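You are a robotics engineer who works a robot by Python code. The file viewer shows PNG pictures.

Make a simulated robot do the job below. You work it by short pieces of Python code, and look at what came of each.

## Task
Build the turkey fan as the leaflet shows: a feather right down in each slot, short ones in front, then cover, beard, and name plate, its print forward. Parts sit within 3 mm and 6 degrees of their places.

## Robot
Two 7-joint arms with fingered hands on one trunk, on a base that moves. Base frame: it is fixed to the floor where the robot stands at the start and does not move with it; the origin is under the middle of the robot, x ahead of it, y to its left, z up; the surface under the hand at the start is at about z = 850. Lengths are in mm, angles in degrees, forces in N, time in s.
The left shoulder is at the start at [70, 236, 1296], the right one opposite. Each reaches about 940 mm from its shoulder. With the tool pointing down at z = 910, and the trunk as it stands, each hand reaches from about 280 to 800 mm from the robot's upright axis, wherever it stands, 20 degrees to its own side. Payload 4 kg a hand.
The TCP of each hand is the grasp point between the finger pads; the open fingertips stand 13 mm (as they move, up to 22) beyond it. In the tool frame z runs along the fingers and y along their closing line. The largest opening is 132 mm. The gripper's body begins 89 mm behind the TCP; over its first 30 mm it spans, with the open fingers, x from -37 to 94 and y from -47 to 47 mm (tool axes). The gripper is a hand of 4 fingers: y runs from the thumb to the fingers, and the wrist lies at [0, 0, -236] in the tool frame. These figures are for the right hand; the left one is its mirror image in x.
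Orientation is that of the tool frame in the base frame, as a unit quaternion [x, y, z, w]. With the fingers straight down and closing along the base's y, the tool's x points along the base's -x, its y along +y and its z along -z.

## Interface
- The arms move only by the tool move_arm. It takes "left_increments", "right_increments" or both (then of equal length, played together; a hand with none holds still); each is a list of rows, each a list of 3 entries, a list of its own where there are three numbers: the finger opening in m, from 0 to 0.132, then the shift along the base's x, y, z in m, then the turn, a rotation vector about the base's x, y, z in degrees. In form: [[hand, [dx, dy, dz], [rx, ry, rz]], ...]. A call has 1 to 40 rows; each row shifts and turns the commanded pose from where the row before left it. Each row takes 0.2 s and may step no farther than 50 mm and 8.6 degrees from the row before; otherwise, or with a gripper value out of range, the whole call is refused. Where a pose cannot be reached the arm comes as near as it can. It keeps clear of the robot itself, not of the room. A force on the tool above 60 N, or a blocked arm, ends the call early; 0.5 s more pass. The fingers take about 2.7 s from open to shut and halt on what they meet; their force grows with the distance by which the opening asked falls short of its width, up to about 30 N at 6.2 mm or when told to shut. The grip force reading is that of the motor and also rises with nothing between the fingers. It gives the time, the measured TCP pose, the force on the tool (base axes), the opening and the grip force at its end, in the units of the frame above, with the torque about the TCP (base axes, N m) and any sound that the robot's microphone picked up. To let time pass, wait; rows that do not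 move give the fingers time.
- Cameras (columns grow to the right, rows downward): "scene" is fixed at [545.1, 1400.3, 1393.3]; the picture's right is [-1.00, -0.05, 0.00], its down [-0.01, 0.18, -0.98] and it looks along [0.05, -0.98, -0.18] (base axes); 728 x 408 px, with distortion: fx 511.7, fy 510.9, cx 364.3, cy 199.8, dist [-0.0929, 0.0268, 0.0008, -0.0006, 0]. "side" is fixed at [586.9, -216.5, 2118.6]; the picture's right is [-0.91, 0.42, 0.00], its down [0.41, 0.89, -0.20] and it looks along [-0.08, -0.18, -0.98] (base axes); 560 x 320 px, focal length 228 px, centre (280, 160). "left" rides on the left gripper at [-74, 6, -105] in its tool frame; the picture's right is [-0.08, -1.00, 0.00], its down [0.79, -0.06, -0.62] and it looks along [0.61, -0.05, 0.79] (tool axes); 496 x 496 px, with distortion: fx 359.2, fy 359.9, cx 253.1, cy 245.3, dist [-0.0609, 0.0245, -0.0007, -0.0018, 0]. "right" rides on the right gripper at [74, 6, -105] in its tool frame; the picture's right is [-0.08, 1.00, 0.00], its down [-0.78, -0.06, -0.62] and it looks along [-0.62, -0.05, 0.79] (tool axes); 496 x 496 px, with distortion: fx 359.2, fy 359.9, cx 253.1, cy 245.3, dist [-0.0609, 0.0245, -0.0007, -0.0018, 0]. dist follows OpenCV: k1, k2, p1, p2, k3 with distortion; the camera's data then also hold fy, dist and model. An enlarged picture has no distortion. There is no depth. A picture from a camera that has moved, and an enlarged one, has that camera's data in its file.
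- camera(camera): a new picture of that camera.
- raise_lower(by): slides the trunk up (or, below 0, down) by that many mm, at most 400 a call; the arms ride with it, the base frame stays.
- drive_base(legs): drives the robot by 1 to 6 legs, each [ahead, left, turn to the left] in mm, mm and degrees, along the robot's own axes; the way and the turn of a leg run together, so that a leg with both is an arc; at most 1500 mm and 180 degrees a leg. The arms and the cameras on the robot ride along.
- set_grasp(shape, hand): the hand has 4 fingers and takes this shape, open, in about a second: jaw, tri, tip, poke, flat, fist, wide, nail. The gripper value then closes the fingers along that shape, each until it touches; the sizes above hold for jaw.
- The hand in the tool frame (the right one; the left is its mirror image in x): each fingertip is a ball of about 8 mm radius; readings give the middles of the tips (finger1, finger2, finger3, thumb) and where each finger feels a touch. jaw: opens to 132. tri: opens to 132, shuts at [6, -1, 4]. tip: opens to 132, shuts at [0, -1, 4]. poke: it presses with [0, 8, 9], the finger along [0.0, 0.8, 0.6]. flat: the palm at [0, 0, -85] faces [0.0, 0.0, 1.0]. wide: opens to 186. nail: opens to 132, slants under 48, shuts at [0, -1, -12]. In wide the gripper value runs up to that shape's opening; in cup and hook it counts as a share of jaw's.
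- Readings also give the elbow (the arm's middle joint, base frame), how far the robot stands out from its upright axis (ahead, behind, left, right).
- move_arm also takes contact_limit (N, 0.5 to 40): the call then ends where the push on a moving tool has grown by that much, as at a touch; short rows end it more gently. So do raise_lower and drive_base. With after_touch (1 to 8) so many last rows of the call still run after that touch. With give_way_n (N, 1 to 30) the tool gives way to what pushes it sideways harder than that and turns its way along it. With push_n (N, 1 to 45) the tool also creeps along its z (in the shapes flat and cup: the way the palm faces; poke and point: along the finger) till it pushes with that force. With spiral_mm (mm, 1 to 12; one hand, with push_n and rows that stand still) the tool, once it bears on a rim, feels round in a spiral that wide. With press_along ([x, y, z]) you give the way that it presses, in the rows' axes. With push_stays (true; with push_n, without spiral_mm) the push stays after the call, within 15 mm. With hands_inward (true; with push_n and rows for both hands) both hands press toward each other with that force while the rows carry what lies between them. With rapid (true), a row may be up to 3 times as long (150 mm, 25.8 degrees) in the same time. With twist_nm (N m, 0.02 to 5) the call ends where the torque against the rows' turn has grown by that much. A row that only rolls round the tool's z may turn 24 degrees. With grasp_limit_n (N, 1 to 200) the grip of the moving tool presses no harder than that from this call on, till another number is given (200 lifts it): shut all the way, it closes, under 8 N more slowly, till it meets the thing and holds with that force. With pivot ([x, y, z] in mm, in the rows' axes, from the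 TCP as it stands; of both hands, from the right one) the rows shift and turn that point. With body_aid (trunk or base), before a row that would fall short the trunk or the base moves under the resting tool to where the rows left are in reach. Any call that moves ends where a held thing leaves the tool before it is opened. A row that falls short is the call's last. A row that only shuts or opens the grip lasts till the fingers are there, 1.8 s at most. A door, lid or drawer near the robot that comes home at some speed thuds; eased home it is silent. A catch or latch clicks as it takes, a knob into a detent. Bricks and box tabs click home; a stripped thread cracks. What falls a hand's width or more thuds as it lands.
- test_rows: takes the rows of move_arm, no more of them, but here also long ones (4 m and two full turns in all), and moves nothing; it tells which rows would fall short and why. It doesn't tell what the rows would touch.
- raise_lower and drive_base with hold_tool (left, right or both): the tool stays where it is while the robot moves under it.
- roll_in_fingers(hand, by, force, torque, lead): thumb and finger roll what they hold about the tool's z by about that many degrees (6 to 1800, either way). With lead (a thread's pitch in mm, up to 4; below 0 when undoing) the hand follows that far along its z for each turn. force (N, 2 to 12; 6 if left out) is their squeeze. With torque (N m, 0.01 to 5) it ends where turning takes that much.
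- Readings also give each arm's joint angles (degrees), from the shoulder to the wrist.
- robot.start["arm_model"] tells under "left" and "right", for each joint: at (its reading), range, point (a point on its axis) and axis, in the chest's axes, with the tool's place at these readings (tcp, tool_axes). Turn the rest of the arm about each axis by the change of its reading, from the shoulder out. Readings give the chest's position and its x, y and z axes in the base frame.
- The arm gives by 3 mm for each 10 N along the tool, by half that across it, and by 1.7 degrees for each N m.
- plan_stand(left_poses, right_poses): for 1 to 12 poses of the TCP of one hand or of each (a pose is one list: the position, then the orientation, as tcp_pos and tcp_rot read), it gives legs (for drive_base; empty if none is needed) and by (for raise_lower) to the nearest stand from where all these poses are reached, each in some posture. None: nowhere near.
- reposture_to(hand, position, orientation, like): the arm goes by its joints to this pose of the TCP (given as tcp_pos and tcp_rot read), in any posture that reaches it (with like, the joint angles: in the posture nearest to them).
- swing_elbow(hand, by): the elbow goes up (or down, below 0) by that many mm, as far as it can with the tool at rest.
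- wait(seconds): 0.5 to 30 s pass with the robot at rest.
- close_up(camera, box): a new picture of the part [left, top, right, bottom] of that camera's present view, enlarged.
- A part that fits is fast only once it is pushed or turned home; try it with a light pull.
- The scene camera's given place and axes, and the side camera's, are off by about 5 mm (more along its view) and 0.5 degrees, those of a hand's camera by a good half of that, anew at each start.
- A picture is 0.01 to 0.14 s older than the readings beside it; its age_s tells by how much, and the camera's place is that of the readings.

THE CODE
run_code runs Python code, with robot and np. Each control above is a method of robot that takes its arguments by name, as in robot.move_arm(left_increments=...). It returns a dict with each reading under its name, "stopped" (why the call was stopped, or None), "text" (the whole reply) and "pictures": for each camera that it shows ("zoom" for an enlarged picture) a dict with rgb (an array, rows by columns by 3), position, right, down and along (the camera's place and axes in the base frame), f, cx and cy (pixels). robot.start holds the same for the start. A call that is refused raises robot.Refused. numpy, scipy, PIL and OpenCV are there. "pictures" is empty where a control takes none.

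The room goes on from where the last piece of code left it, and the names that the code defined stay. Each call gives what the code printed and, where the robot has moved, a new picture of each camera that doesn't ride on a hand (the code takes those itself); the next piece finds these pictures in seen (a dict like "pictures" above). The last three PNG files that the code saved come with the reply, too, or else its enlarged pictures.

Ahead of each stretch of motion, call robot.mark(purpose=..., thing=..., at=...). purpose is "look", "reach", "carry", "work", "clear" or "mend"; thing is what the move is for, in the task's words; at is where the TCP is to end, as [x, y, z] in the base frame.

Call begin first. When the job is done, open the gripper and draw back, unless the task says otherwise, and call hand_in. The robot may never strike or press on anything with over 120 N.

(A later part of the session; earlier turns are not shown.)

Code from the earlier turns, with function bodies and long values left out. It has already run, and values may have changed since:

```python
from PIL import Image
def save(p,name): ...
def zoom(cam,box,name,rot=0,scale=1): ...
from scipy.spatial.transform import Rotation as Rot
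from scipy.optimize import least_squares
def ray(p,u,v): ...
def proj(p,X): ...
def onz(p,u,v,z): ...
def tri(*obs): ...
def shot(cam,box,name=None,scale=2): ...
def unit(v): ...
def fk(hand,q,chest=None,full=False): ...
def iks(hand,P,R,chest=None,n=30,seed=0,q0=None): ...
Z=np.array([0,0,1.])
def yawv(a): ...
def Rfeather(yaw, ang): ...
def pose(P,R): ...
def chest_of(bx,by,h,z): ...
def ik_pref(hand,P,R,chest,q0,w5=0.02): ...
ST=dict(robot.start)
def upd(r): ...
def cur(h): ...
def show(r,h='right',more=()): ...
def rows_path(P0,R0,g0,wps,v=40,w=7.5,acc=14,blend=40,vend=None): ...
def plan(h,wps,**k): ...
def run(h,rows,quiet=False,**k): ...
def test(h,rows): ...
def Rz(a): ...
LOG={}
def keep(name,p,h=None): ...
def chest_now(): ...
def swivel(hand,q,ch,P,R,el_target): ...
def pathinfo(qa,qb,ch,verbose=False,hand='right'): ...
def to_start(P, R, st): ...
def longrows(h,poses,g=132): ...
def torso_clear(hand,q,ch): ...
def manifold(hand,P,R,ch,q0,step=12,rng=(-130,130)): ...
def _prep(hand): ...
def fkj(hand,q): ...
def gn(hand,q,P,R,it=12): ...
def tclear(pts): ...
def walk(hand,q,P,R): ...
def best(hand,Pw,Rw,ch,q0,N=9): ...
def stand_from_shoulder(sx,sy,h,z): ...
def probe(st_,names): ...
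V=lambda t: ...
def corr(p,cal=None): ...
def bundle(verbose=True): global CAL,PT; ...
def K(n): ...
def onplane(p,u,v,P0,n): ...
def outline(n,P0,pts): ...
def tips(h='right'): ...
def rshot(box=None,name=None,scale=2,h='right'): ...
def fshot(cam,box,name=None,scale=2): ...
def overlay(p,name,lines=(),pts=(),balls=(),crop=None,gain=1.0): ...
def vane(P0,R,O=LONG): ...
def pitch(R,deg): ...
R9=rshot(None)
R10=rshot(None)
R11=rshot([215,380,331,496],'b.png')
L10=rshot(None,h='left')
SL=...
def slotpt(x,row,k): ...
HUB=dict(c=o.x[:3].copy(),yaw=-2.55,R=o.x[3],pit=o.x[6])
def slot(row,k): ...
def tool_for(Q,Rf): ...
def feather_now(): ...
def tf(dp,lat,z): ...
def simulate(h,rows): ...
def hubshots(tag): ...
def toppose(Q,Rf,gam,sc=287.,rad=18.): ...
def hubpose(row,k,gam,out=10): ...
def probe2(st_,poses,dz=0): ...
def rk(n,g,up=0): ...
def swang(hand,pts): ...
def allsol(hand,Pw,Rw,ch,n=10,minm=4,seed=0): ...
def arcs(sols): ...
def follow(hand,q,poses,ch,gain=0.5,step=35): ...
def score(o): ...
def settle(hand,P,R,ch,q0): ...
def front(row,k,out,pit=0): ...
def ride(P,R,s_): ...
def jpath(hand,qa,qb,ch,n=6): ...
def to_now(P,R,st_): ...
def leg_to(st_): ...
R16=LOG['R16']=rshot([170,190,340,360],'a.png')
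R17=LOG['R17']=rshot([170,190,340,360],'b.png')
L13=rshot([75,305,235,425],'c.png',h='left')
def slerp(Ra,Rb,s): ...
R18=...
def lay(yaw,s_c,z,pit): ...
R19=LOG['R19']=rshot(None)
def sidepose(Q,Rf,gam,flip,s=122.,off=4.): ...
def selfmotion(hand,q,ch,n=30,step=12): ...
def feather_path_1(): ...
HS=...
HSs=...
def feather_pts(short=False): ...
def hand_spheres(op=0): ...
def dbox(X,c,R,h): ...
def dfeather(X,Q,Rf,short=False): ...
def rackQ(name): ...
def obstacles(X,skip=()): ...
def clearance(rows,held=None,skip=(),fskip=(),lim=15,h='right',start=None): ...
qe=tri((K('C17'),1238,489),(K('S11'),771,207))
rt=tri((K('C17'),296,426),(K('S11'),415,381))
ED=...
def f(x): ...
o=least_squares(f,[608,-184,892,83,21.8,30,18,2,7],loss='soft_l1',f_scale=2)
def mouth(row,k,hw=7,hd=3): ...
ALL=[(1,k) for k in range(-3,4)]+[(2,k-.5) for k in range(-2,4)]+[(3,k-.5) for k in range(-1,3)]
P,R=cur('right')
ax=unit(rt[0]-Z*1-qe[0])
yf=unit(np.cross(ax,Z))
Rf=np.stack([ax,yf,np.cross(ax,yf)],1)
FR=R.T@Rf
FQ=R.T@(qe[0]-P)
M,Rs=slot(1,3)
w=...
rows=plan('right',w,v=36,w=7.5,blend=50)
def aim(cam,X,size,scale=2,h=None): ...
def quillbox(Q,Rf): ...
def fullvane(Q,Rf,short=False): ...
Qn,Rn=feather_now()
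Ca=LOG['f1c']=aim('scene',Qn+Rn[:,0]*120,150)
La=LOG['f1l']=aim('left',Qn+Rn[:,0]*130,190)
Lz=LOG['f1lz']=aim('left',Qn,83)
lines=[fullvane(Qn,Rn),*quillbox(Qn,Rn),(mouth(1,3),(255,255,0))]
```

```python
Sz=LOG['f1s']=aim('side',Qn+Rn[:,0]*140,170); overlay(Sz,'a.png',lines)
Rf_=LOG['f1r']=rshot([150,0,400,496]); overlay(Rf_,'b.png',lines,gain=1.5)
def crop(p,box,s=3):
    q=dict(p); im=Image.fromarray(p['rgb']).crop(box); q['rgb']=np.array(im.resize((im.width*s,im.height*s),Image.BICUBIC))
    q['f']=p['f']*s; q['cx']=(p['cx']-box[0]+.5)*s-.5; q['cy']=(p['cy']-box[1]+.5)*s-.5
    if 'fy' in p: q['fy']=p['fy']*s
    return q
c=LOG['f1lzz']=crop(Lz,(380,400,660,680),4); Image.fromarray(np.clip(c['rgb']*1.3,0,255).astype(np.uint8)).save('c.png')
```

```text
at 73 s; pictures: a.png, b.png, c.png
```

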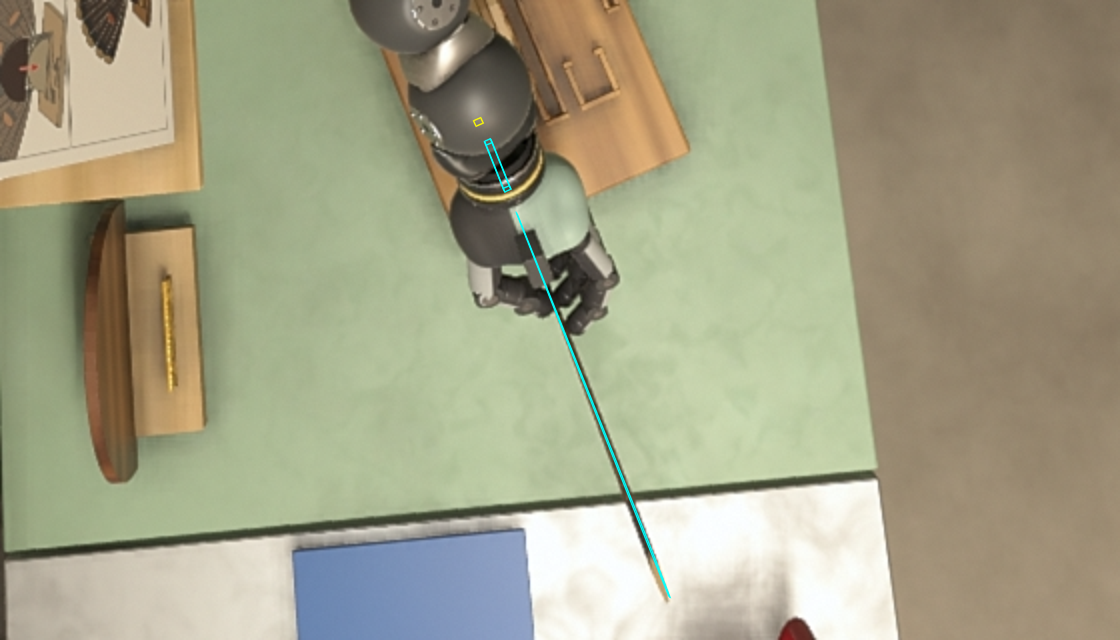

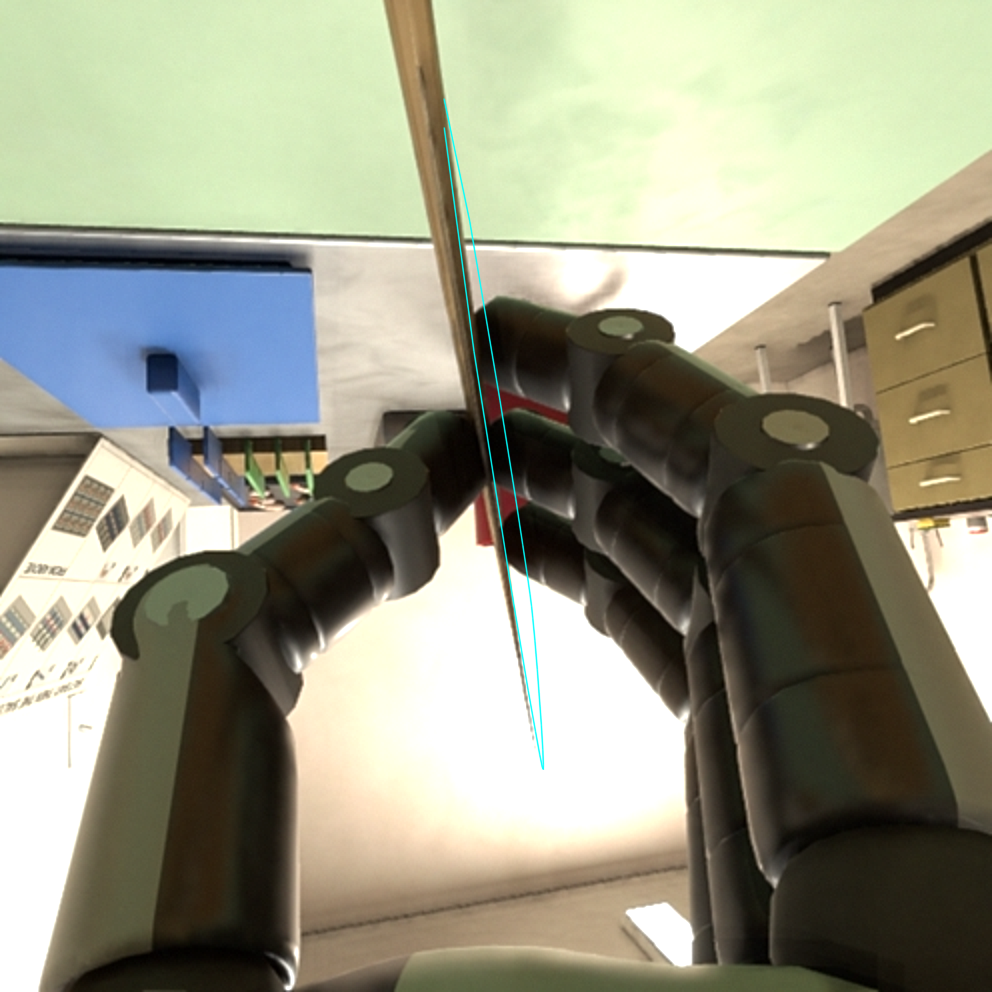

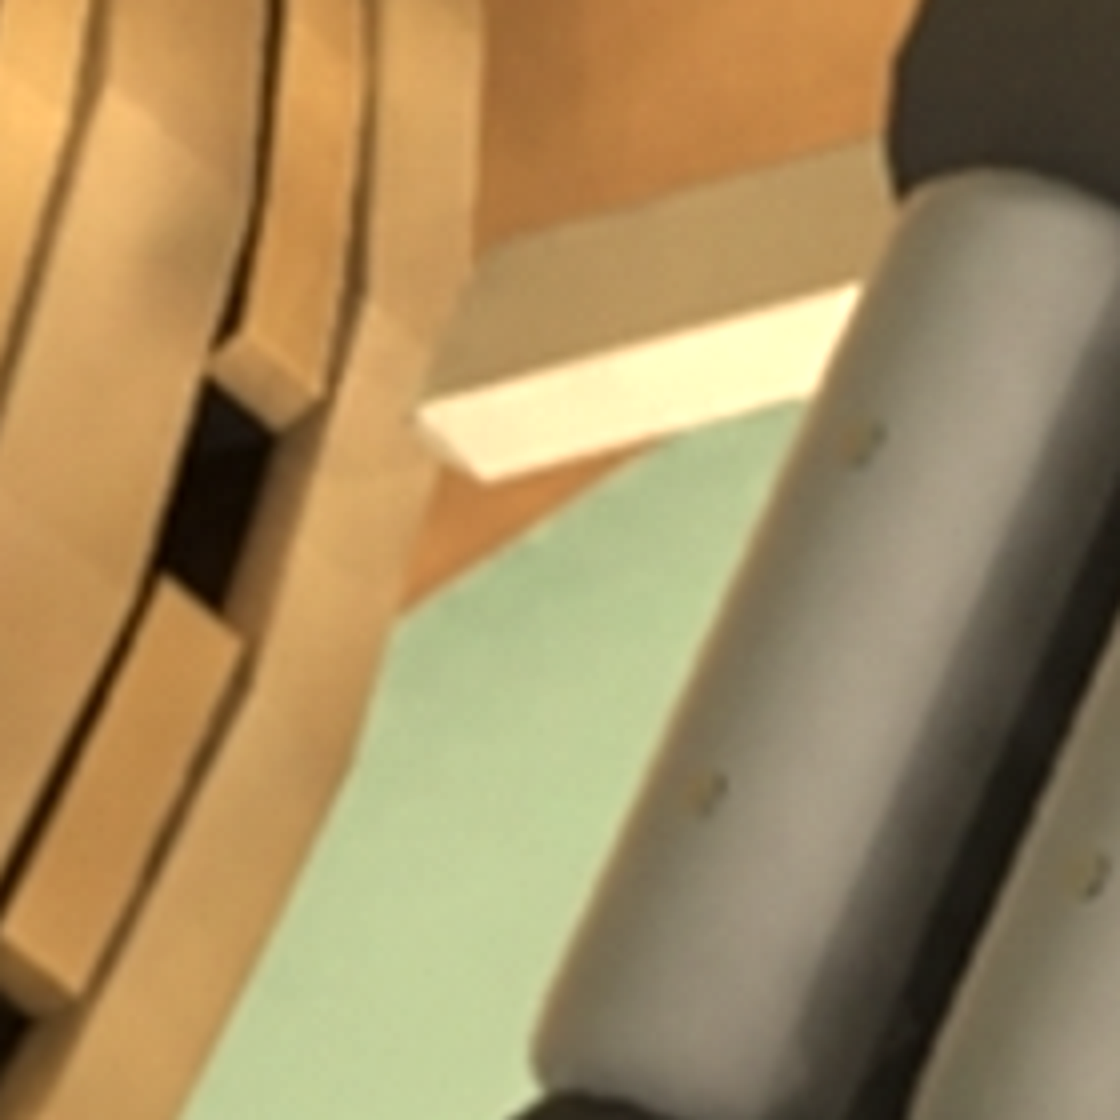

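```python
def tp(n,x): P_,R_=LOG[n]['tcp']; return P_+R_@np.array(x,float)
overlay(LOG['R15'],'a.png',balls=[(tp('R15',[0.2,17.6,-11]),8),(tp('R15',[0.2,-21.9,-13.2]),9)],gain=1.6)
overlay(LOG['R20'],'b.png',balls=[])
Rg_=LOG['f1r2']=rshot([200,120,340,300]); T=tips(); print(T)
overlay(Rg_,'b.png',balls=[(tp('f1r2',t),8 if i<3 else 9) for i,t in enumerate(T)],gain=2.2)
print(proj(K('R16'),tp('R16',[0,-2,-6])))
for n in ('R15','R16','f1r2','R13','R18'):
    P_,R_=LOG[n]['tcp']; p=LOG[n]; print(n,R_.T@(p['position']-P_),R_.T@p['along'],(R_.T@p['right']).round(4).tolist())
```

```text
[[ 22.7   4.5   5. ]
 [  0.4   5.8   4.7]
 [-23.3   8.3   6. ]
 [  1.   -9.    3.2]]
[[508.98 308.13]]
R15 [  74.84    5.71 -106.88] [-0.61 -0.05  0.79] [-0.078, 0.9969, 0.0023]
R16 [  72.97    4.93 -104.83] [-0.61 -0.05  0.79] [-0.0787, 0.9969, -0.0021]
f1r2 [  74.27    3.85 -104.77] [-0.62 -0.05  0.79] [-0.0766, 0.997, 0.0007]
R13 [  73.66    5.86 -104.63] [-0.61 -0.05  0.79] [-0.0785, 0.997, -0.0004]
R18 [  75.83    5.92 -104.38] [-0.62 -0.05  0.79] [-0.0761, 0.9971, -0.0001]
at 73 s; pictures: a.png, b.png
```

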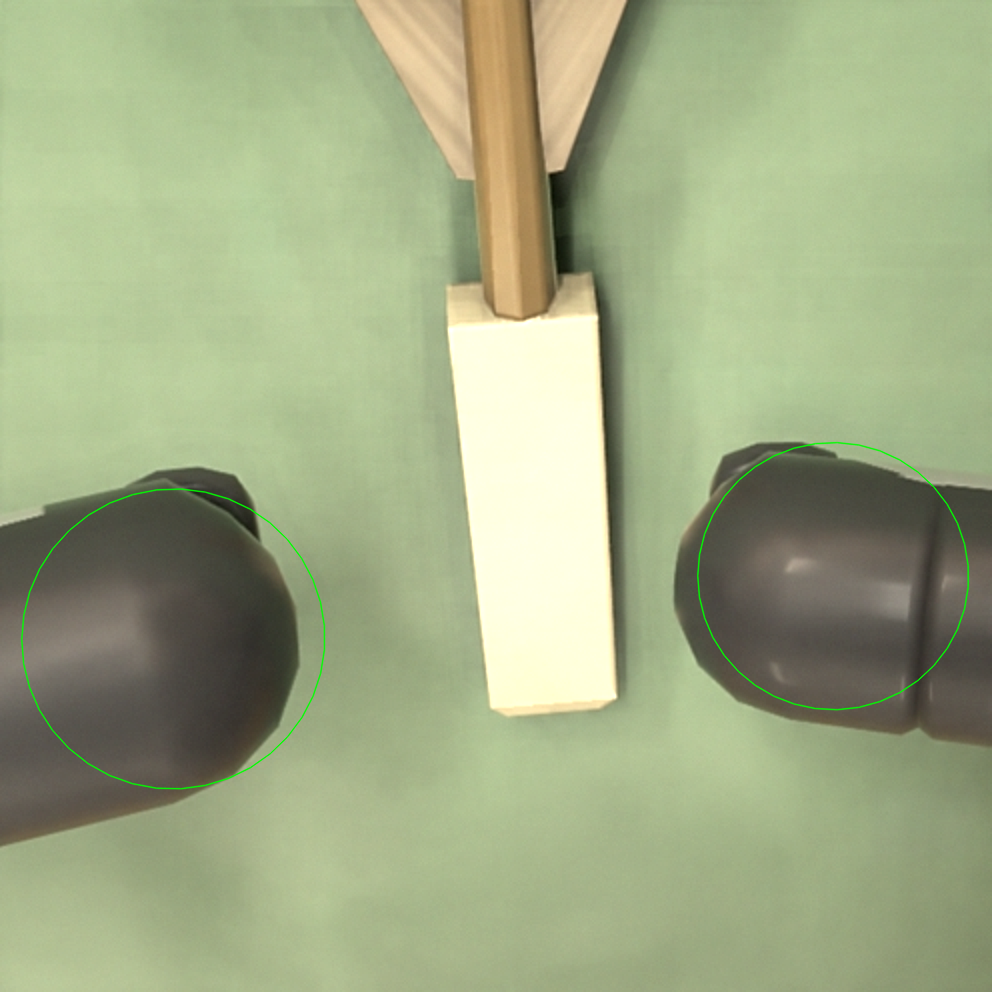

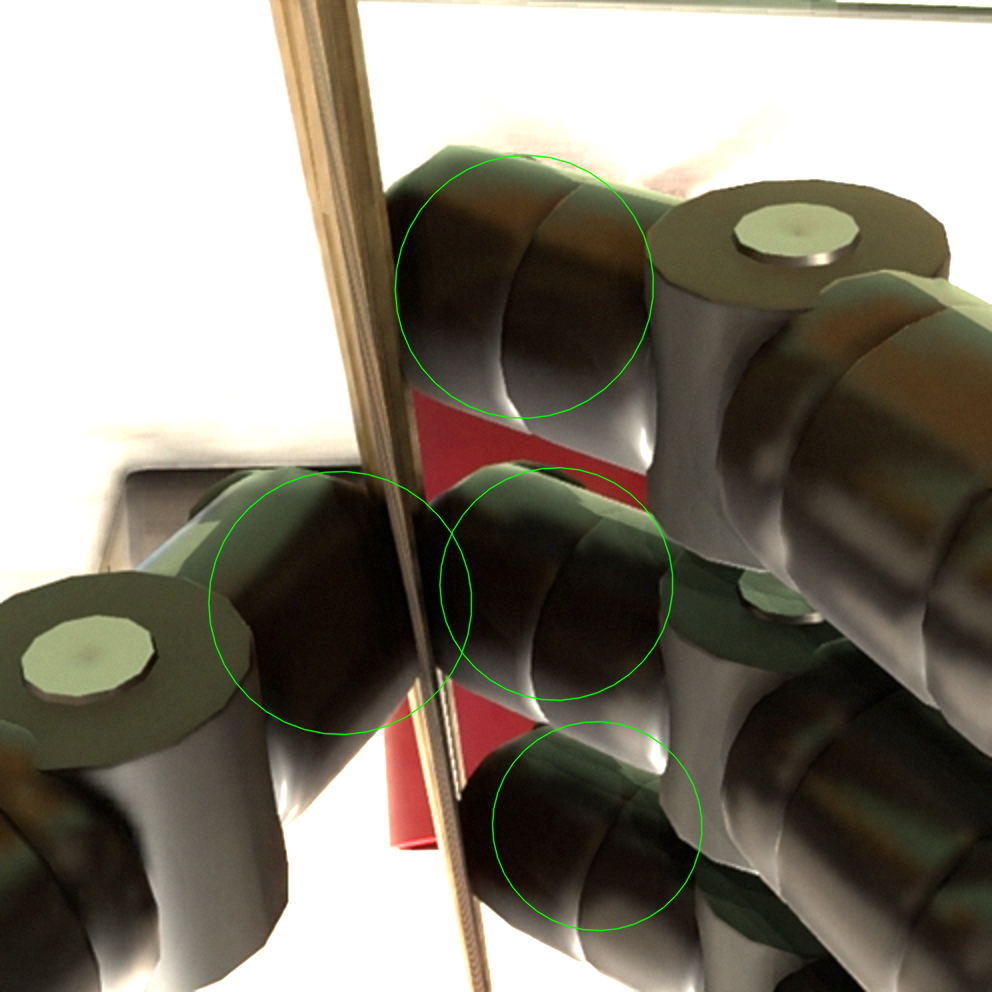

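```python
r=robot.camera(camera='right'); print([k for k in r.keys()]); print(r['text'][:600])
p=r['pictures']['right']; print(p['position'],p['along'].tolist(),p['right'].tolist())
r=robot.close_up(camera='right',box=[200,120,340,300]); print(r['text'][:300])
r=robot.test_rows(right_increments=[[0,[0,0,0],[0,0,0]]]); print(r['text'])
print(ST['right_tcp_pos'],ST['right_tcp_rot'])
rel=[]
for n,p in LOG.items():
    if p.get('hand')=='right':
        P_,R_=p['tcp']; rel.append(np.r_[R_.T@(p['position']-P_),R_.T@p['right'],R_.T@p['down'],R_.T@p['along']])
rel=np.unique(np.round(rel,4),axis=0); print(rel[:,:3]); print(np.median(rel,0).round(4).tolist())
```

```text
['stopped', 'text', 'taken', 'pictures']
taken
[ 600.4 -109.7 1014.9] [0.1275, 0.9828, -0.134] [-0.9877, 0.1381, 0.0731]
2.74 times; it has an f, cx and cy of its own
every row is in reach
right fingertips at the last pose, as now bent (base frame): [[608.0, 4.0, 973.0], [609.0, 20.0, 989.0], [608.0, 37.0, 1005.0], [623.0, 17.0, 990.0]]
[614.3, 15.9, 991.7] [-0.624, 0.684, 0.262, 0.271]
[[  72.97    4.93 -104.83]
 [  73.27    5.41 -106.02]
 [  73.66    5.86 -104.63]
 [  74.27    3.85 -104.77]
 [  74.5     5.04 -105.16]
 [  74.64    4.02 -106.71]
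 [  74.68    5.7  -105.88]
 [  74.78    6.39 -104.42]
 [  74.84    5.71 -106.88]
 [  74.88    5.75 -106.49]
 [  75.04    4.48 -107.21]
 [  75.3     7.16 -106.14]
 [  75.78    7.06 -106.26]
 [  75.83    5.92 -104.38]]
[74.7294, 5.7041, -105.9496, -0.0782, 0.9969, 0.0004, -0.7844, -0.0611, -0.6171, -0.6152, -0.0486, 0.7869]
at 73 s; pictures: scene, side, 267_zoom.png
```

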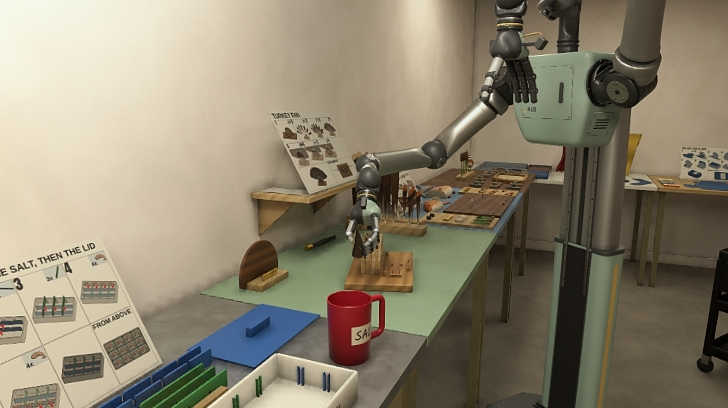

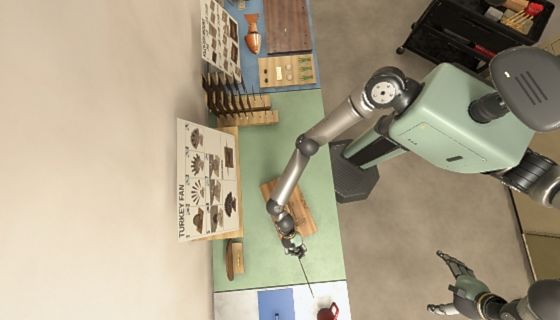

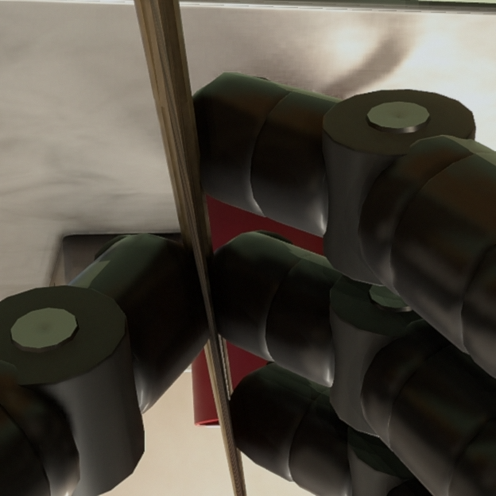

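```python
for n,p in [('R9',R9),('R10',R10),('R11',R11),('R16',R16),('R17',R17),('R18',R18),('R19',R19)]: print(n,p['position'],p['tcp'][0],p['along'].tolist())
for n in ('L8','L9','L11','L12','L14','L15','f1l'): print(n,LOG[n]['position'],LOG[n]['along'].tolist())
print(L10['position'],L13['position'])
```

```text
R9 [ 380.7 -679.9 1172.3] [ 480.9 -709.5 1096.3] [0.743, -0.222, -0.6314]
R10 [ 381.1 -679.7 1172. ] [ 481.3 -709.4 1096. ] [0.7424, -0.2228, -0.6318]
R11 [ 382.7 -680.3 1220.7] [ 480.1 -710.8 1144.6] [0.7411, -0.2228, -0.6334]
R16 [ 582.8 -490.1  956.8] [ 553.4 -556.8  851.8] [-0.2539, -0.5593, -0.7891]
R17 [ 583.3 -489.2  979.8] [ 551.1 -556.4  872.9] [-0.2667, -0.5535, -0.7889]
R18 [ 507.7 -187.8 1110.6] [ 609.4 -186.4 1031. ] [0.764, 0.0134, -0.6452]
R19 [ 338.9 -179.6 1109.5] [ 442.3 -178.5 1032.4] [0.7649, 0.0164, -0.6439]
L8 [-170.5  294.1 1359.4] [0.5536, -0.2782, -0.785]
L9 [-170.5  294.1 1359.4] [0.5536, -0.2782, -0.785]
L11 [-171.1  295.  1358.7] [0.5518, -0.2761, -0.787]
L12 [-137.3   53.4 1518.2] [0.5913, -0.1743, -0.7875]
L14 [ 216.5  230.3 1516.4] [0.4231, -0.4526, -0.785]
L15 [ 216.7  230.8 1516.2] [0.4232, -0.4528, -0.7848]
f1l [ 216.7  230.8 1516.3] [0.4235, -0.4527, -0.7846]
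[-171.1  295.  1358.7] [-138.7   54.2 1516. ]
at 73 s; pictures: none, as the robot has not moved
```

```python
MOUNT_P=np.array([74.6,5.7,-105.6]); _m=np.array([[-0.0782,0.9969,0.0004],[-0.7844,-0.0611,-0.6171],[-0.6152,-0.0486,0.7869]]).T; MOUNT_R=Rot.from_matrix(_m).as_matrix()
def tool_of(p):
    Mc=Rot.from_matrix(np.stack([p['right'],p['down'],p['along']],1)).as_matrix(); R=Mc@MOUNT_R.T; return np.array(p['position'])-R@MOUNT_P,R
def sync():
    p=robot.camera(camera='right')['pictures']['right']; P,R=tool_of(p); ST['right_tcp_pos']=P; ST['right_tcp_rot']=Rot.from_matrix(R).as_quat(); return P,R
def shifted(p,pairs):
    q=corr(p)
    if pairs:
        dlt=np.mean([np.array(uv)-proj(q,X)[0] for X,uv in pairs],0); q['cx']+=dlt[0]; q['cy']+=dlt[1]
        print('  shift',p['cam'],dlt.round(1),'= %.1f mm'%(np.linalg.norm(dlt)/q['f']*np.linalg.norm(pairs[0][0]-q['position'])),[(np.array(uv)-proj(q,X)[0]).round(1).tolist() for X,uv in pairs])
    return q
def segd(uv,L):
    a=L[:-1]; d_=L[1:]-a; t=np.clip(((uv-a)*d_).sum(1)/np.maximum((d_*d_).sum(1),1e-9),0,1); e=uv-a-t[:,None]*d_; i=np.argmin((e*e).sum(1)); return np.sign(d_[i,0]*e[i,1]-d_[i,1]*e[i,0])*np.linalg.norm(e[i])
def fitfeather(Q0,R0,obs,short=False,s0=122,sig=(2,2,2,5,2,2)):
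    piv=Q0+R0[:,0]*s0
    def pose_(x): R=R0@Rot.from_rotvec(x[3:],degrees=True).as_matrix(); return piv+R0@x[:3]-R[:,0]*s0,R
    def f(x):
        Q,R=pose_(x); r=[]
        for o in obs:
            q=o[1]; uv=np.array(o[2],float); mm=np.linalg.norm(Q-q['position'])/q['f']/(o[-1] if isinstance(o[-1],float) else .35)
            if o[0]=='pt': r+=list((proj(q,Q+R@o[3])[0]-uv)*mm)
            elif o[0]=='ln': r.append(segd(uv,proj(q,[Q+R@o[3],Q+R@o[4]]))*mm)
            else: r.append(segd(uv,proj(q,fullvane(Q,R,short)))*mm)
        return np.r_[r,x/np.array(sig)]
    o=least_squares(f,np.zeros(6),loss='soft_l1'); print('  fit',o.x,'res',o.fun[:-6].round(1)); return pose_(o.x)
def report(Q,R,row,k):
    M_,R_=slot(row,k); e=R_.T@(Q-M_); a=Rot.from_matrix(R_.T@R).as_rotvec(degrees=True)
    print('  quill in slot frame: out %.1f right %.1f back %.1f | roll %.1f, about y %.2f, about z %.2f'%(*e,*a)); return e,a
M,Rs=slot(1,3)
ql=shifted(LOG['f1lzz'],[(M-Rs[:,1]*6.7,(283,365)),(M+Rs[:,1]*6.7,(204,605))])
qla=corr(LOG['f1l']); d_=np.array([ql['cx']-corr(LOG['f1lzz'])['cx'],ql['cy']-corr(LOG['f1lzz'])['cy']])*qla['f']/ql['f']; qla['cx']+=d_[0]; qla['cy']+=d_[1]
qc=corr(LOG['f1c']); qs=corr(LOG['f1s'])
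obs=[('pt',ql,(418,408),[2,5,-2.5],.2),('pt',ql,(484,481),[2,5,2.5],.2),('ln',ql,(858,283),[0,5,-2.5],[40,5,-2.5],.2),('ln',ql,(806,399),[0,5,2.5],[40,5,2.5],.2),('ln',ql,(880,136),[0,-5,-2.5],[40,-5,-2.5],.2),('ln',ql,(520,240),[0,-5,-2.5],[40,-5,-2.5],.2),
('pt',qla,(827,398),[261.8,0,-1]),('out',qla,(845,328)),('out',qla,(950,295)),('out',qla,(920,451)),('out',qla,(700,500)),('out',qla,(600,423)),
('out',qc,(679,189)),('out',qc,(641,440)),('out',qc,(700,476)),('pt',qc,(684,340),[261.8,0,-1]),('out',qc,(730,290)),('out',qc,(654,300)),
('out',qs,(668,602),.7),('ln',qs,(625,490),[0,0,0],[320,0,0],.7)]
Qf,Rf=fitfeather(Qn,Rn,obs); report(Qf,Rf,1,3)
P,R=sync(); print(P,R.T@(Qf+Rf[:,0]*124-P))
lines=[fullvane(Qf,Rf),*quillbox(Qf,Rf),np.array([Qf,Qf+Rf[:,0]*262])]
overlay(LOG['f1r'],'a.png',lines,gain=1.3); overlay(LOG['f1c'],'b.png',lines,crop=(500,130,950,550))
```

```text
shift left [-12.6 -18.2] = 1.0 mm [[1.1, 0.8], [-1.1, -0.8]]
  fit [ 0.1   0.57 -0.08 -7.12 -0.32  0.34] res [-0.1  0.6  0.6  0.4 -1.   0.8  0.5  0.6  0.  -0.4 -0.6  1.3  2.1  0.2 -8.3  0.4  0.2  2.  -2.3 -7.9  0.8 -1.1 -4.1  0.7]
  quill in slot frame: out 15.1 right -1.0 back -2.1 | roll -7.2, about y -0.49, about z 0.11
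[616.12  16.59 991.37] [2.53 0.2  7.64]
at 73 s; pictures: a.png, b.png
```

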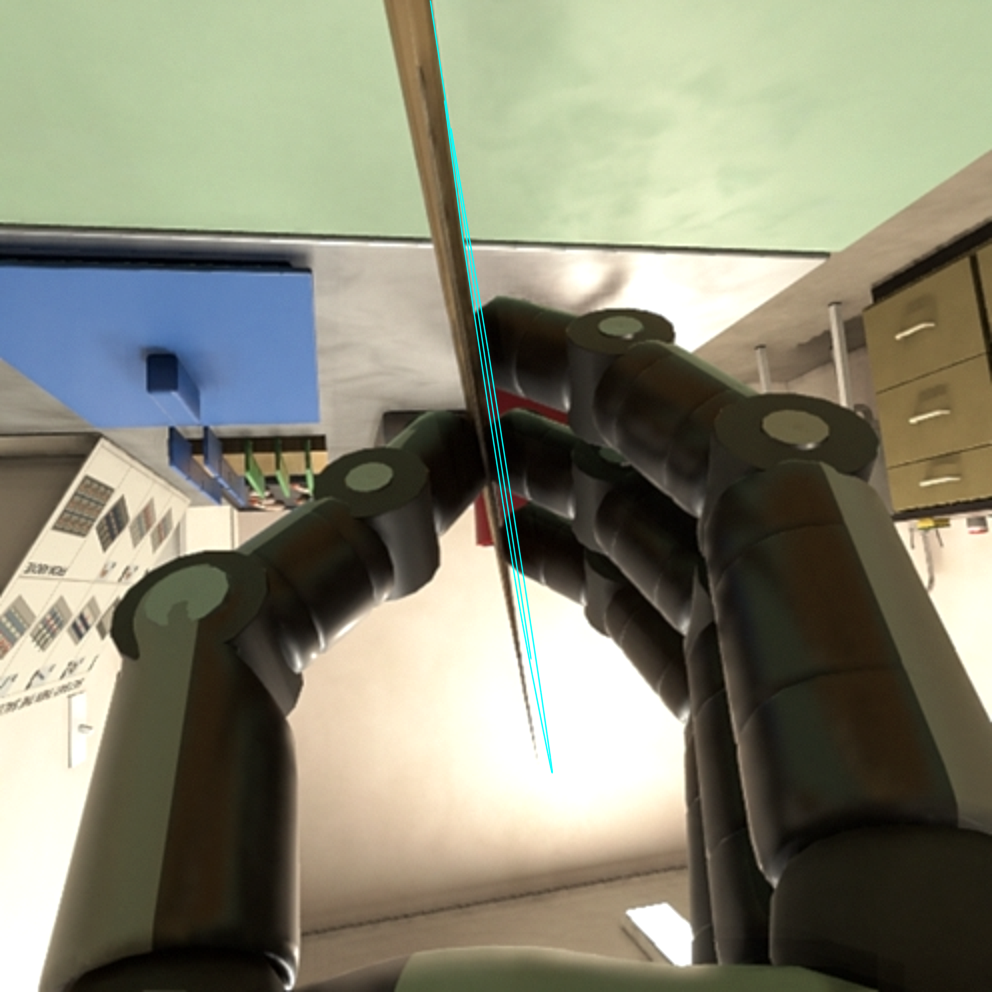

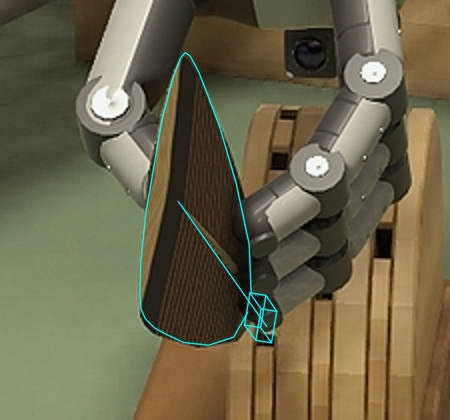

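```python
Qf2=Qf+Rs[:,2]*.5-Rs[:,1]*.5
P,R=sync(); FR=R.T@Rf; FQ=R.T@(Qf2-P)
w=[(*tool_for(M+Rs[:,0]*6,Rs),0)]
rows1=plan('right',w,v=8,w=4,acc=6)
rows2=[[0,[float(x) for x in -Rs[:,0]*.004],[0,0,0]]]*10
print(len(rows1),clearance(rows1+rows2,(FQ,FR,False),fskip=('hub',),lim=25)); test('right',rows1+rows2)
r=run('right',rows1)
Lz=LOG['f1lz2']=aim('left',M,83); c=LOG['f1lzz2']=crop(Lz,(356,356,636,636),4); P,R=sync(); Qn,Rn=feather_now()
overlay(c,'a.png',[*quillbox(Qn,Rn),(mouth(1,3,6.7,2.5),(255,255,0))],gain=1.3); report(Qn,Rn,1,3)
```

```text
3 {('hand', 'hub'): (2.0, 13)}
13 rows: every row is in reach
right fingertips at the last pose, as now bent (base frame): [[606.0, -42.0, 955.0], [607.0, -26.0, 971.0], [608.0, -9.0, 987.0], [622.0, -28.0, 970.0]]
stop: None | t 74.2 | P [616.9   7.1 989.9] x [-0.107, -0.716, -0.69] z [-0.072, 0.697, -0.713] | F [-0.2, -0.4, 0.2] T [-0.03, 0.01, 0.03] | w 0.1 g 8.5 | q [44.4, 19.9, -25.8, 48.4, -67.1, -15.4, -67.2]
   > right_touch: [[23.5, -1.2, 4.4], [-0.2, 0.0, 5.6], [-23.1, 2.2, 4.5], [0.1, -1.4, 4.3]]
   > right joints allow a turn about the tool's z of: [310.0, -180.0]
  quill in slot frame: out 6.5 right 0.1 back -0.6 | roll -0.1, about y -0.01, about z -0.04
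at 74 s; pictures: scene, side, a.png
```

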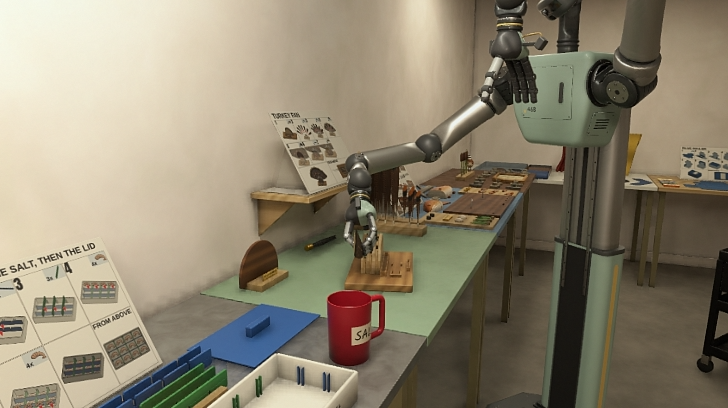

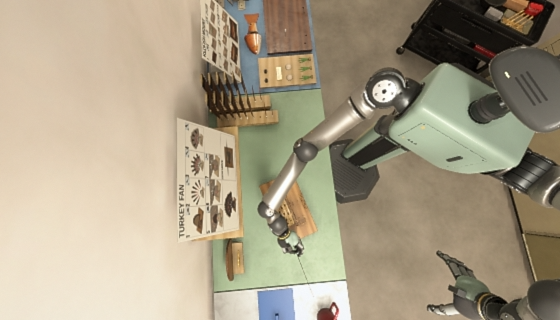

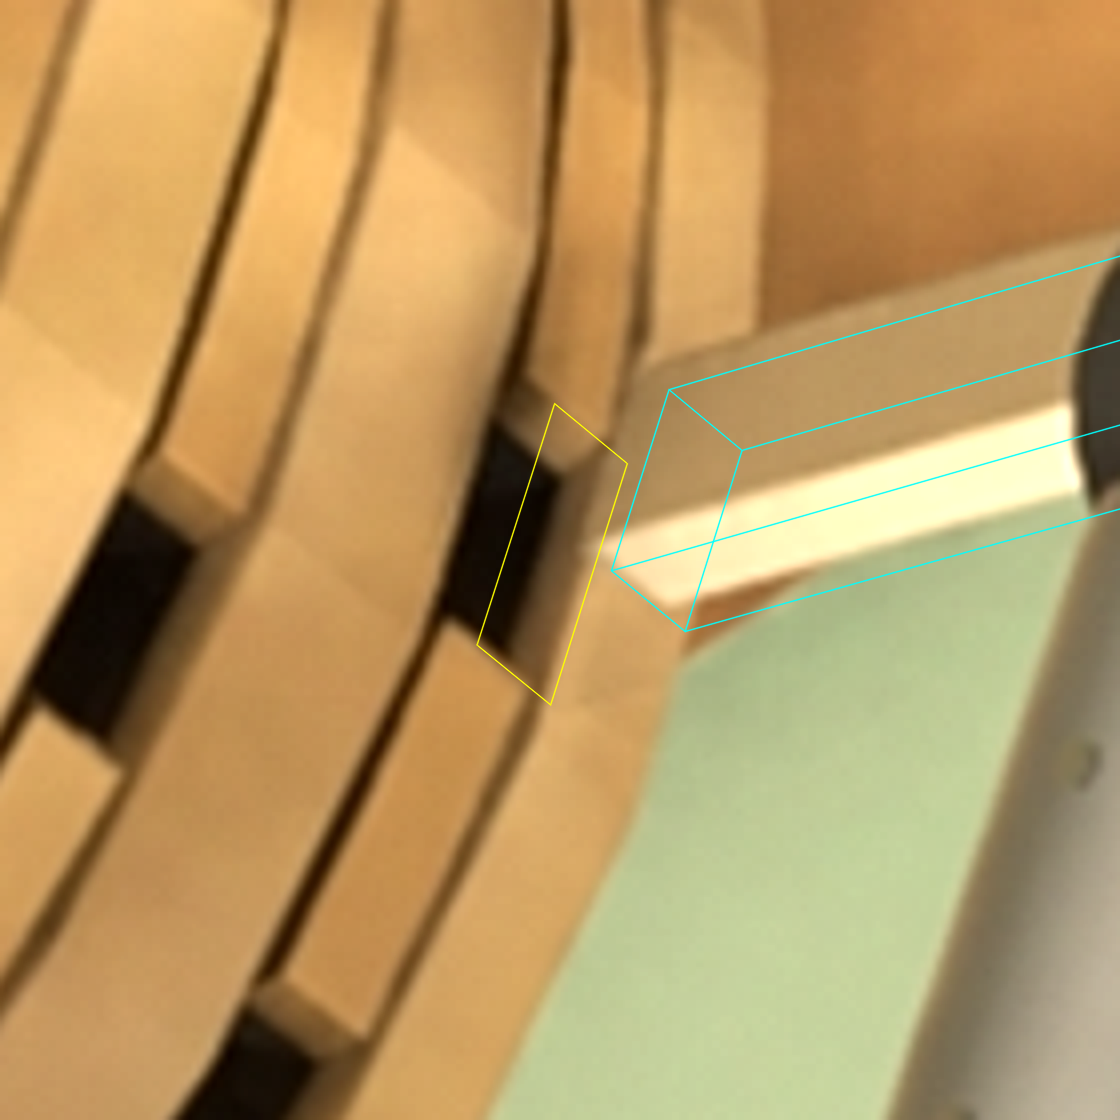

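```python
robot.mark(purpose='work',thing='long feather 1, into its slot',at=[float(x) for x in tool_for(M-Rs[:,0]*26,Rs)[0]])
rows2=[[0,[float(x) for x in -Rs[:,0]*.004+Rs[:,2]*(.0003 if i<2 else 0)],[0,0,0]] for i in range(10)]
r=run('right',rows2,contact_limit=2.5); P,R=sync(); Qn,Rn=feather_now(); report(Qn,Rn,1,3); print(Rs.T@np.array(r['right_wrist_force']))
Lz=LOG['f1lz3']=aim('left',M,83); overlay(Lz,'a.png',[*quillbox(Qn,Rn)],gain=1.3)
```

```text
stop: stopped in row 10 (right hand): the force on the tool changed by as much as was asked; the commanded pose now lies on the row's line, as far along as the tool got | t 76.9 | P [614.3 -26.8 974.2] x [-0.107, -0.716, -0.69] z [-0.072, 0.697, -0.713] | F [0.7, 0.5, -0.1] T [0.03, -0.05, 0.03] | w 0.1 g 7.9 | q [40.8, 23.2, -24.7, 51.6, -67.7, -13.7, -67.9]
   > right_touch: [[21.5, -2.1, 5.0], [0.0, 0.6, 4.9], [-24.0, 2.0, 4.4], [1.5, -1.4, 3.9]]
   > right joints allow a turn about the tool's z of: [310.0, -180.0]
   > stopped in row 10 (right hand): the force on the tool changed by as much as was asked; the commanded pose now lies on the row's line, as far along as the tool got
  quill in slot frame: out -30.6 right 1.6 back -1.2 | roll -0.2, about y -0.01, about z -0.02
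[ 0.44 -0.31  0.68]
at 77 s; pictures: scene, side, a.png
```

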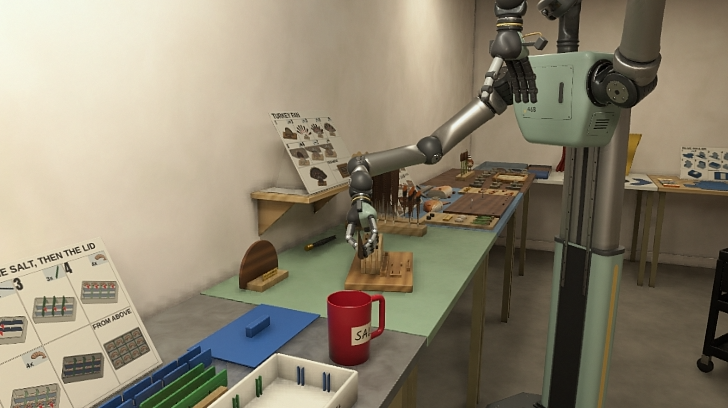

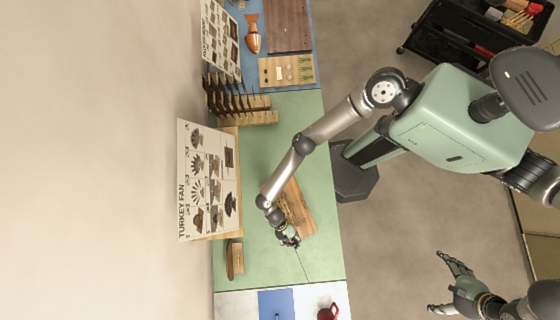

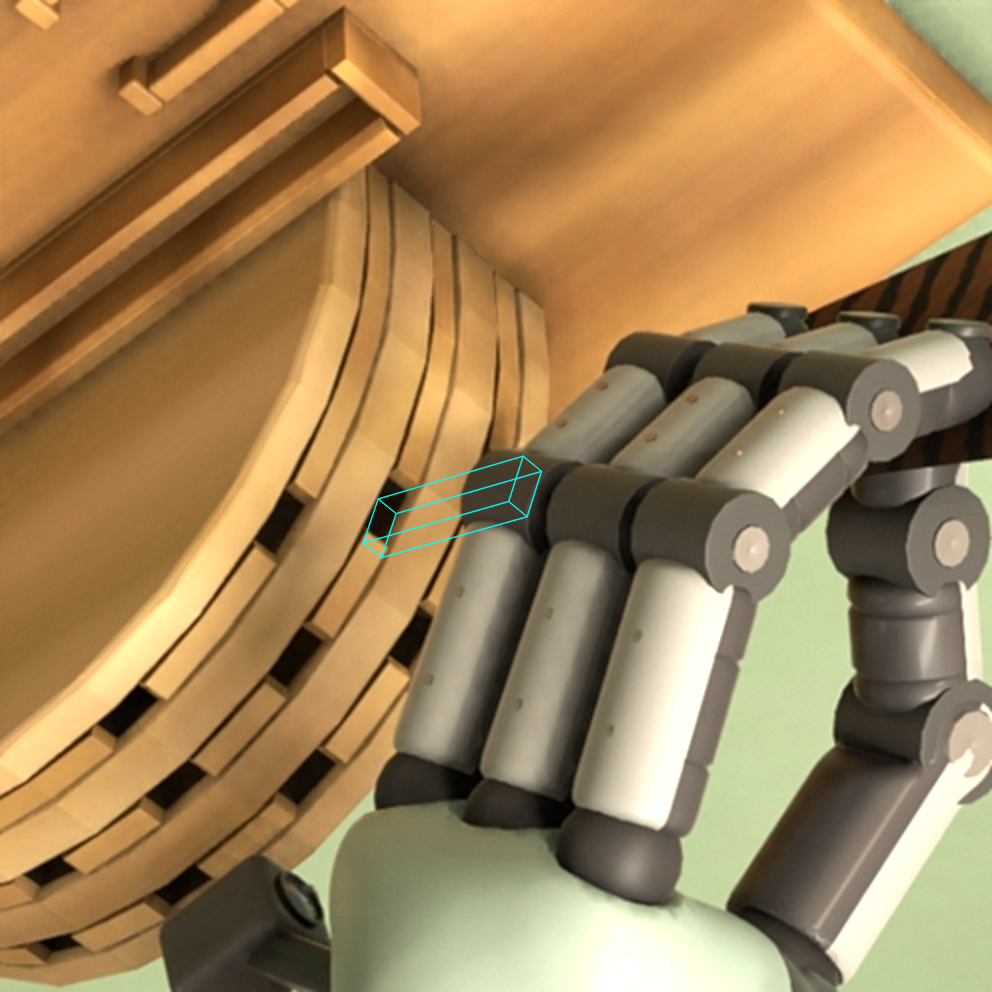

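```python
print('vane normal in tool',FR[:,2].round(3).tolist(),'axis',FR[:,0].round(3).tolist(),FQ)
Ca=aim('scene',Qn+Rn[:,0]*120,150); La=aim('left',Qn+Rn[:,0]*160,200)
lines=[fullvane(Qn,Rn)]
overlay(Ca,'a.png',lines,crop=(400,100,1100,700)); overlay(La,'b.png',lines)
```

```text
vane normal in tool [-0.076, -0.991, -0.107] axis [-0.938, 0.034, 0.345] [118.98  -4.52 -34.68]
at 77 s; pictures: a.png, b.png
```

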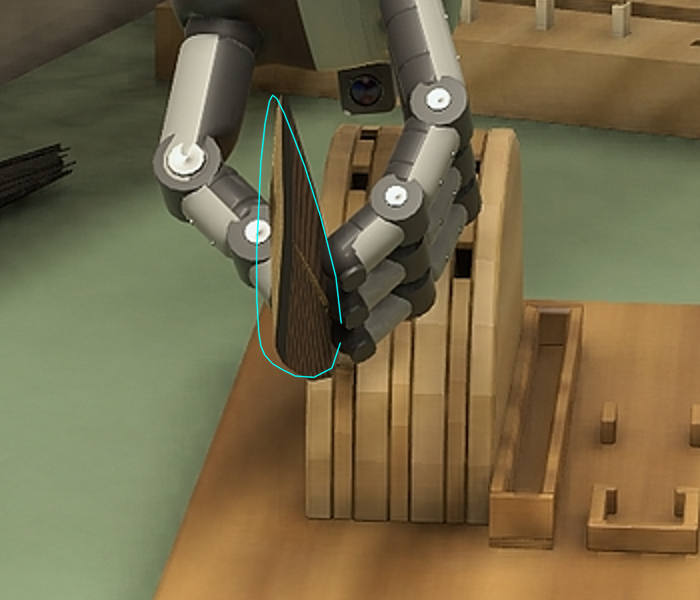

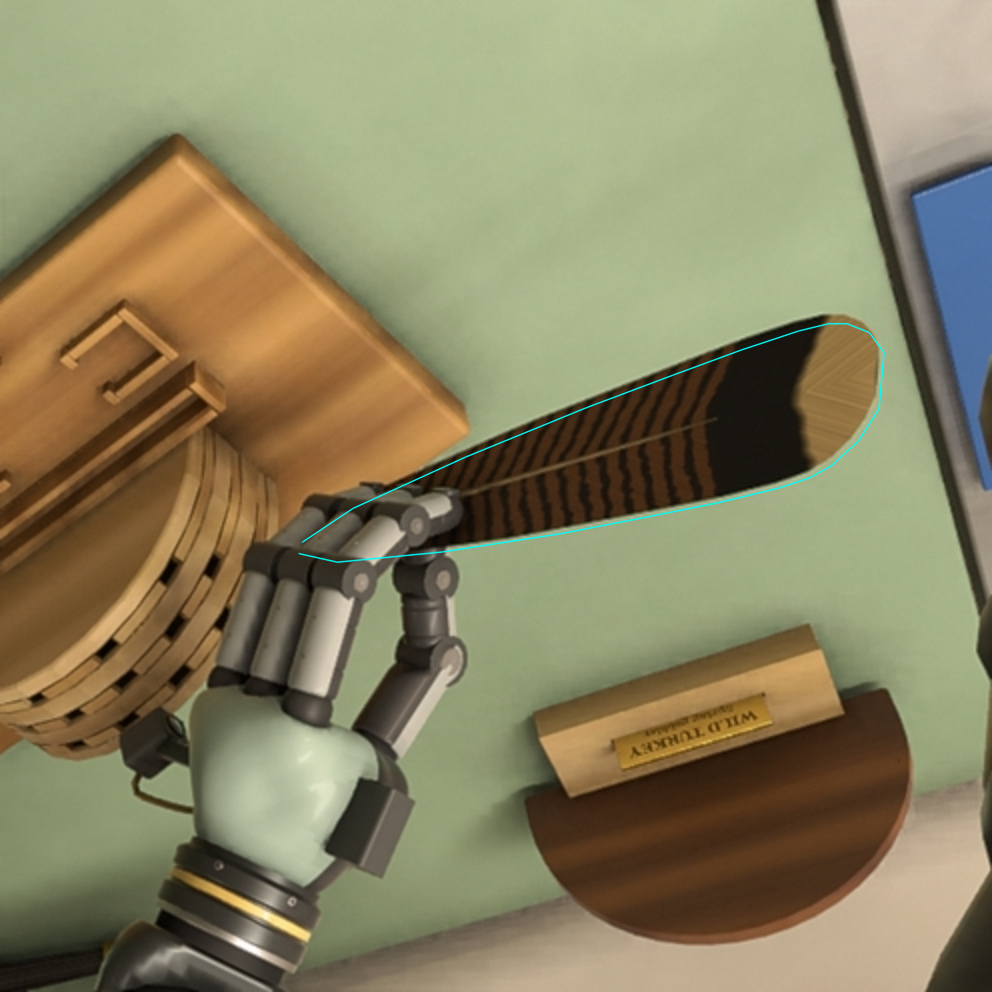

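```python
import inspect, time
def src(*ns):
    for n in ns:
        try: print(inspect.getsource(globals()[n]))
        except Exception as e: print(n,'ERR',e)
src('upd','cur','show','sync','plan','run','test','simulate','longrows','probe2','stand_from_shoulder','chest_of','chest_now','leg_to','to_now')
```

```text
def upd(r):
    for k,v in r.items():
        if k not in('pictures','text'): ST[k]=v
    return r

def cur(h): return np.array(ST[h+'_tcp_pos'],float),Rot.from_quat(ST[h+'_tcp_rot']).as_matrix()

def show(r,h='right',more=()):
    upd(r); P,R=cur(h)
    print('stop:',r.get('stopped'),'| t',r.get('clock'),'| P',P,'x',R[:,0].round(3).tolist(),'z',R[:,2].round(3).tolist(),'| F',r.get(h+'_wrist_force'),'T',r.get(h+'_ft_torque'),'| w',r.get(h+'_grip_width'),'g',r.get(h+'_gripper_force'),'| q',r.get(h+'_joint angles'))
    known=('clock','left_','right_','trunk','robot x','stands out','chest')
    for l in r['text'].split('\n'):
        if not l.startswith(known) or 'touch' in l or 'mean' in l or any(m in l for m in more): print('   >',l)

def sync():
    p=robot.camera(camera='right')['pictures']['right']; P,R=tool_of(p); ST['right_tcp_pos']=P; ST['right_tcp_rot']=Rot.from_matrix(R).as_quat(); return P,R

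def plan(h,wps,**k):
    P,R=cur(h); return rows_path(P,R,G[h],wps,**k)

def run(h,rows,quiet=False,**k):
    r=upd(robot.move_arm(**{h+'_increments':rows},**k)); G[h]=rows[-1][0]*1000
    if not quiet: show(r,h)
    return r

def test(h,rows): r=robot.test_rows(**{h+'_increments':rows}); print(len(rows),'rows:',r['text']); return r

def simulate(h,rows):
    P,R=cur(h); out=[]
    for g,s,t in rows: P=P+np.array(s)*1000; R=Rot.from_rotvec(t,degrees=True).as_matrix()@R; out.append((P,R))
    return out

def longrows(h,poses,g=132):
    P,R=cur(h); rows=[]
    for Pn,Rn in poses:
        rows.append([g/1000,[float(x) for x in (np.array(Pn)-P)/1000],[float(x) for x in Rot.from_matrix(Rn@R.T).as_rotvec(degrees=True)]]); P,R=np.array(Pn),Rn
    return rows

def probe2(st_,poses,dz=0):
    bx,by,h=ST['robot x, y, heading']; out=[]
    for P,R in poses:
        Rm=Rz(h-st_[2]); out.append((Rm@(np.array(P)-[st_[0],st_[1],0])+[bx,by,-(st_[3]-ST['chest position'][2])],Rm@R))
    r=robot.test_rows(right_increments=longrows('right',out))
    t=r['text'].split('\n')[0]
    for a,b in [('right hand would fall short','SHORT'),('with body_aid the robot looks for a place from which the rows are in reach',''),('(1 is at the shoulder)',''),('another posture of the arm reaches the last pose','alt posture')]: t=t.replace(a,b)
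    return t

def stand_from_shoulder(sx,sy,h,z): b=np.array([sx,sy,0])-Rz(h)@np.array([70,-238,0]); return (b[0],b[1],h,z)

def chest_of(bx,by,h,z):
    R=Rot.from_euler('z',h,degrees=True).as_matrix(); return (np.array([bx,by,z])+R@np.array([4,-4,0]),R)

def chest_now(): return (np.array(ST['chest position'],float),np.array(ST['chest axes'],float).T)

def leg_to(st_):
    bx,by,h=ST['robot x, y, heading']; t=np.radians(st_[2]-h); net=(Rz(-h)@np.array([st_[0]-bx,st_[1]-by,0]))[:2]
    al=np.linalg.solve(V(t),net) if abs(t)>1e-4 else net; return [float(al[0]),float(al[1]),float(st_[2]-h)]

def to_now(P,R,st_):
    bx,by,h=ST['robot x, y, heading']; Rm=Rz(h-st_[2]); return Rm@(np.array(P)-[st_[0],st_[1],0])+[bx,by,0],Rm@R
at 77 s; pictures: none, as the robot has not moved
```

```python
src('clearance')
print(robot.start.keys())
print(ST.keys())
for c in ['scene','side','left','right']:
    p=robot.camera(camera=c)['pictures'][c]; LOG['n_'+c]=dict(p,cam=c)
a=np.zeros((816,1224+0,3),np.uint8)
a[:408,:728]=LOG['n_scene']['rgb']; a[408:408+320,:560]=LOG['n_side']['rgb']; a[:496,728:]=LOG['n_left']['rgb']
Image.fromarray(a).save('all.png'); save(crop(LOG['n_right'],(0,0,496,496),2),'r.png')
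```

```text
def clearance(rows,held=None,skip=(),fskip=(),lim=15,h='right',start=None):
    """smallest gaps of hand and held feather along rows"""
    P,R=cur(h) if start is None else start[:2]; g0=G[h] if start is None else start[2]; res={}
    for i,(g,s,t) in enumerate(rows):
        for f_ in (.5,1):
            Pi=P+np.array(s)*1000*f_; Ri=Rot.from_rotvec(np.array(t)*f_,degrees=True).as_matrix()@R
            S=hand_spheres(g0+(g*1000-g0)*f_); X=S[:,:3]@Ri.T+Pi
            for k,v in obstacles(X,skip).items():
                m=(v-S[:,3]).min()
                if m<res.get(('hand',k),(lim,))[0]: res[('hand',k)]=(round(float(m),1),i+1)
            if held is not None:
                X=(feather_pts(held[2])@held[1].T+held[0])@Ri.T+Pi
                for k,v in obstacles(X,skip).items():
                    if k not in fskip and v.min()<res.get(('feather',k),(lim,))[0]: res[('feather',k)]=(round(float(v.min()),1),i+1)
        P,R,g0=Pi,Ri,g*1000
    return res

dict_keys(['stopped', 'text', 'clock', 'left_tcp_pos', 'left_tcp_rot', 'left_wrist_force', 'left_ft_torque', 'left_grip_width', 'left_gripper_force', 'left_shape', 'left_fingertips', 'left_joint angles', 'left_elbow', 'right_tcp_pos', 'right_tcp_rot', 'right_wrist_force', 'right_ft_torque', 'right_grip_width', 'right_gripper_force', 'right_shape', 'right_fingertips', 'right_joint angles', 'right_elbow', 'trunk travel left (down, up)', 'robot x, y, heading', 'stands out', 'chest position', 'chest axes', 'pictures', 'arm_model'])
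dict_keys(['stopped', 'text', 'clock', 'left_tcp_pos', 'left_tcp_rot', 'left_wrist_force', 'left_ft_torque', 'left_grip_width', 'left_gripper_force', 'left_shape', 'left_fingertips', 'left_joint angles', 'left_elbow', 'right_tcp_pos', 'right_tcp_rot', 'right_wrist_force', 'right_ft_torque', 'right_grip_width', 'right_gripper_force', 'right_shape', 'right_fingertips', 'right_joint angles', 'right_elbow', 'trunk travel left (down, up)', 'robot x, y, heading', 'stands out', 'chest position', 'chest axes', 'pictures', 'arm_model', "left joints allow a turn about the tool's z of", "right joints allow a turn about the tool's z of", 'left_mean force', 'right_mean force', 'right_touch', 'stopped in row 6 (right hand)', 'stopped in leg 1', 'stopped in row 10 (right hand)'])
at 77 s; pictures: all.png, r.png
```

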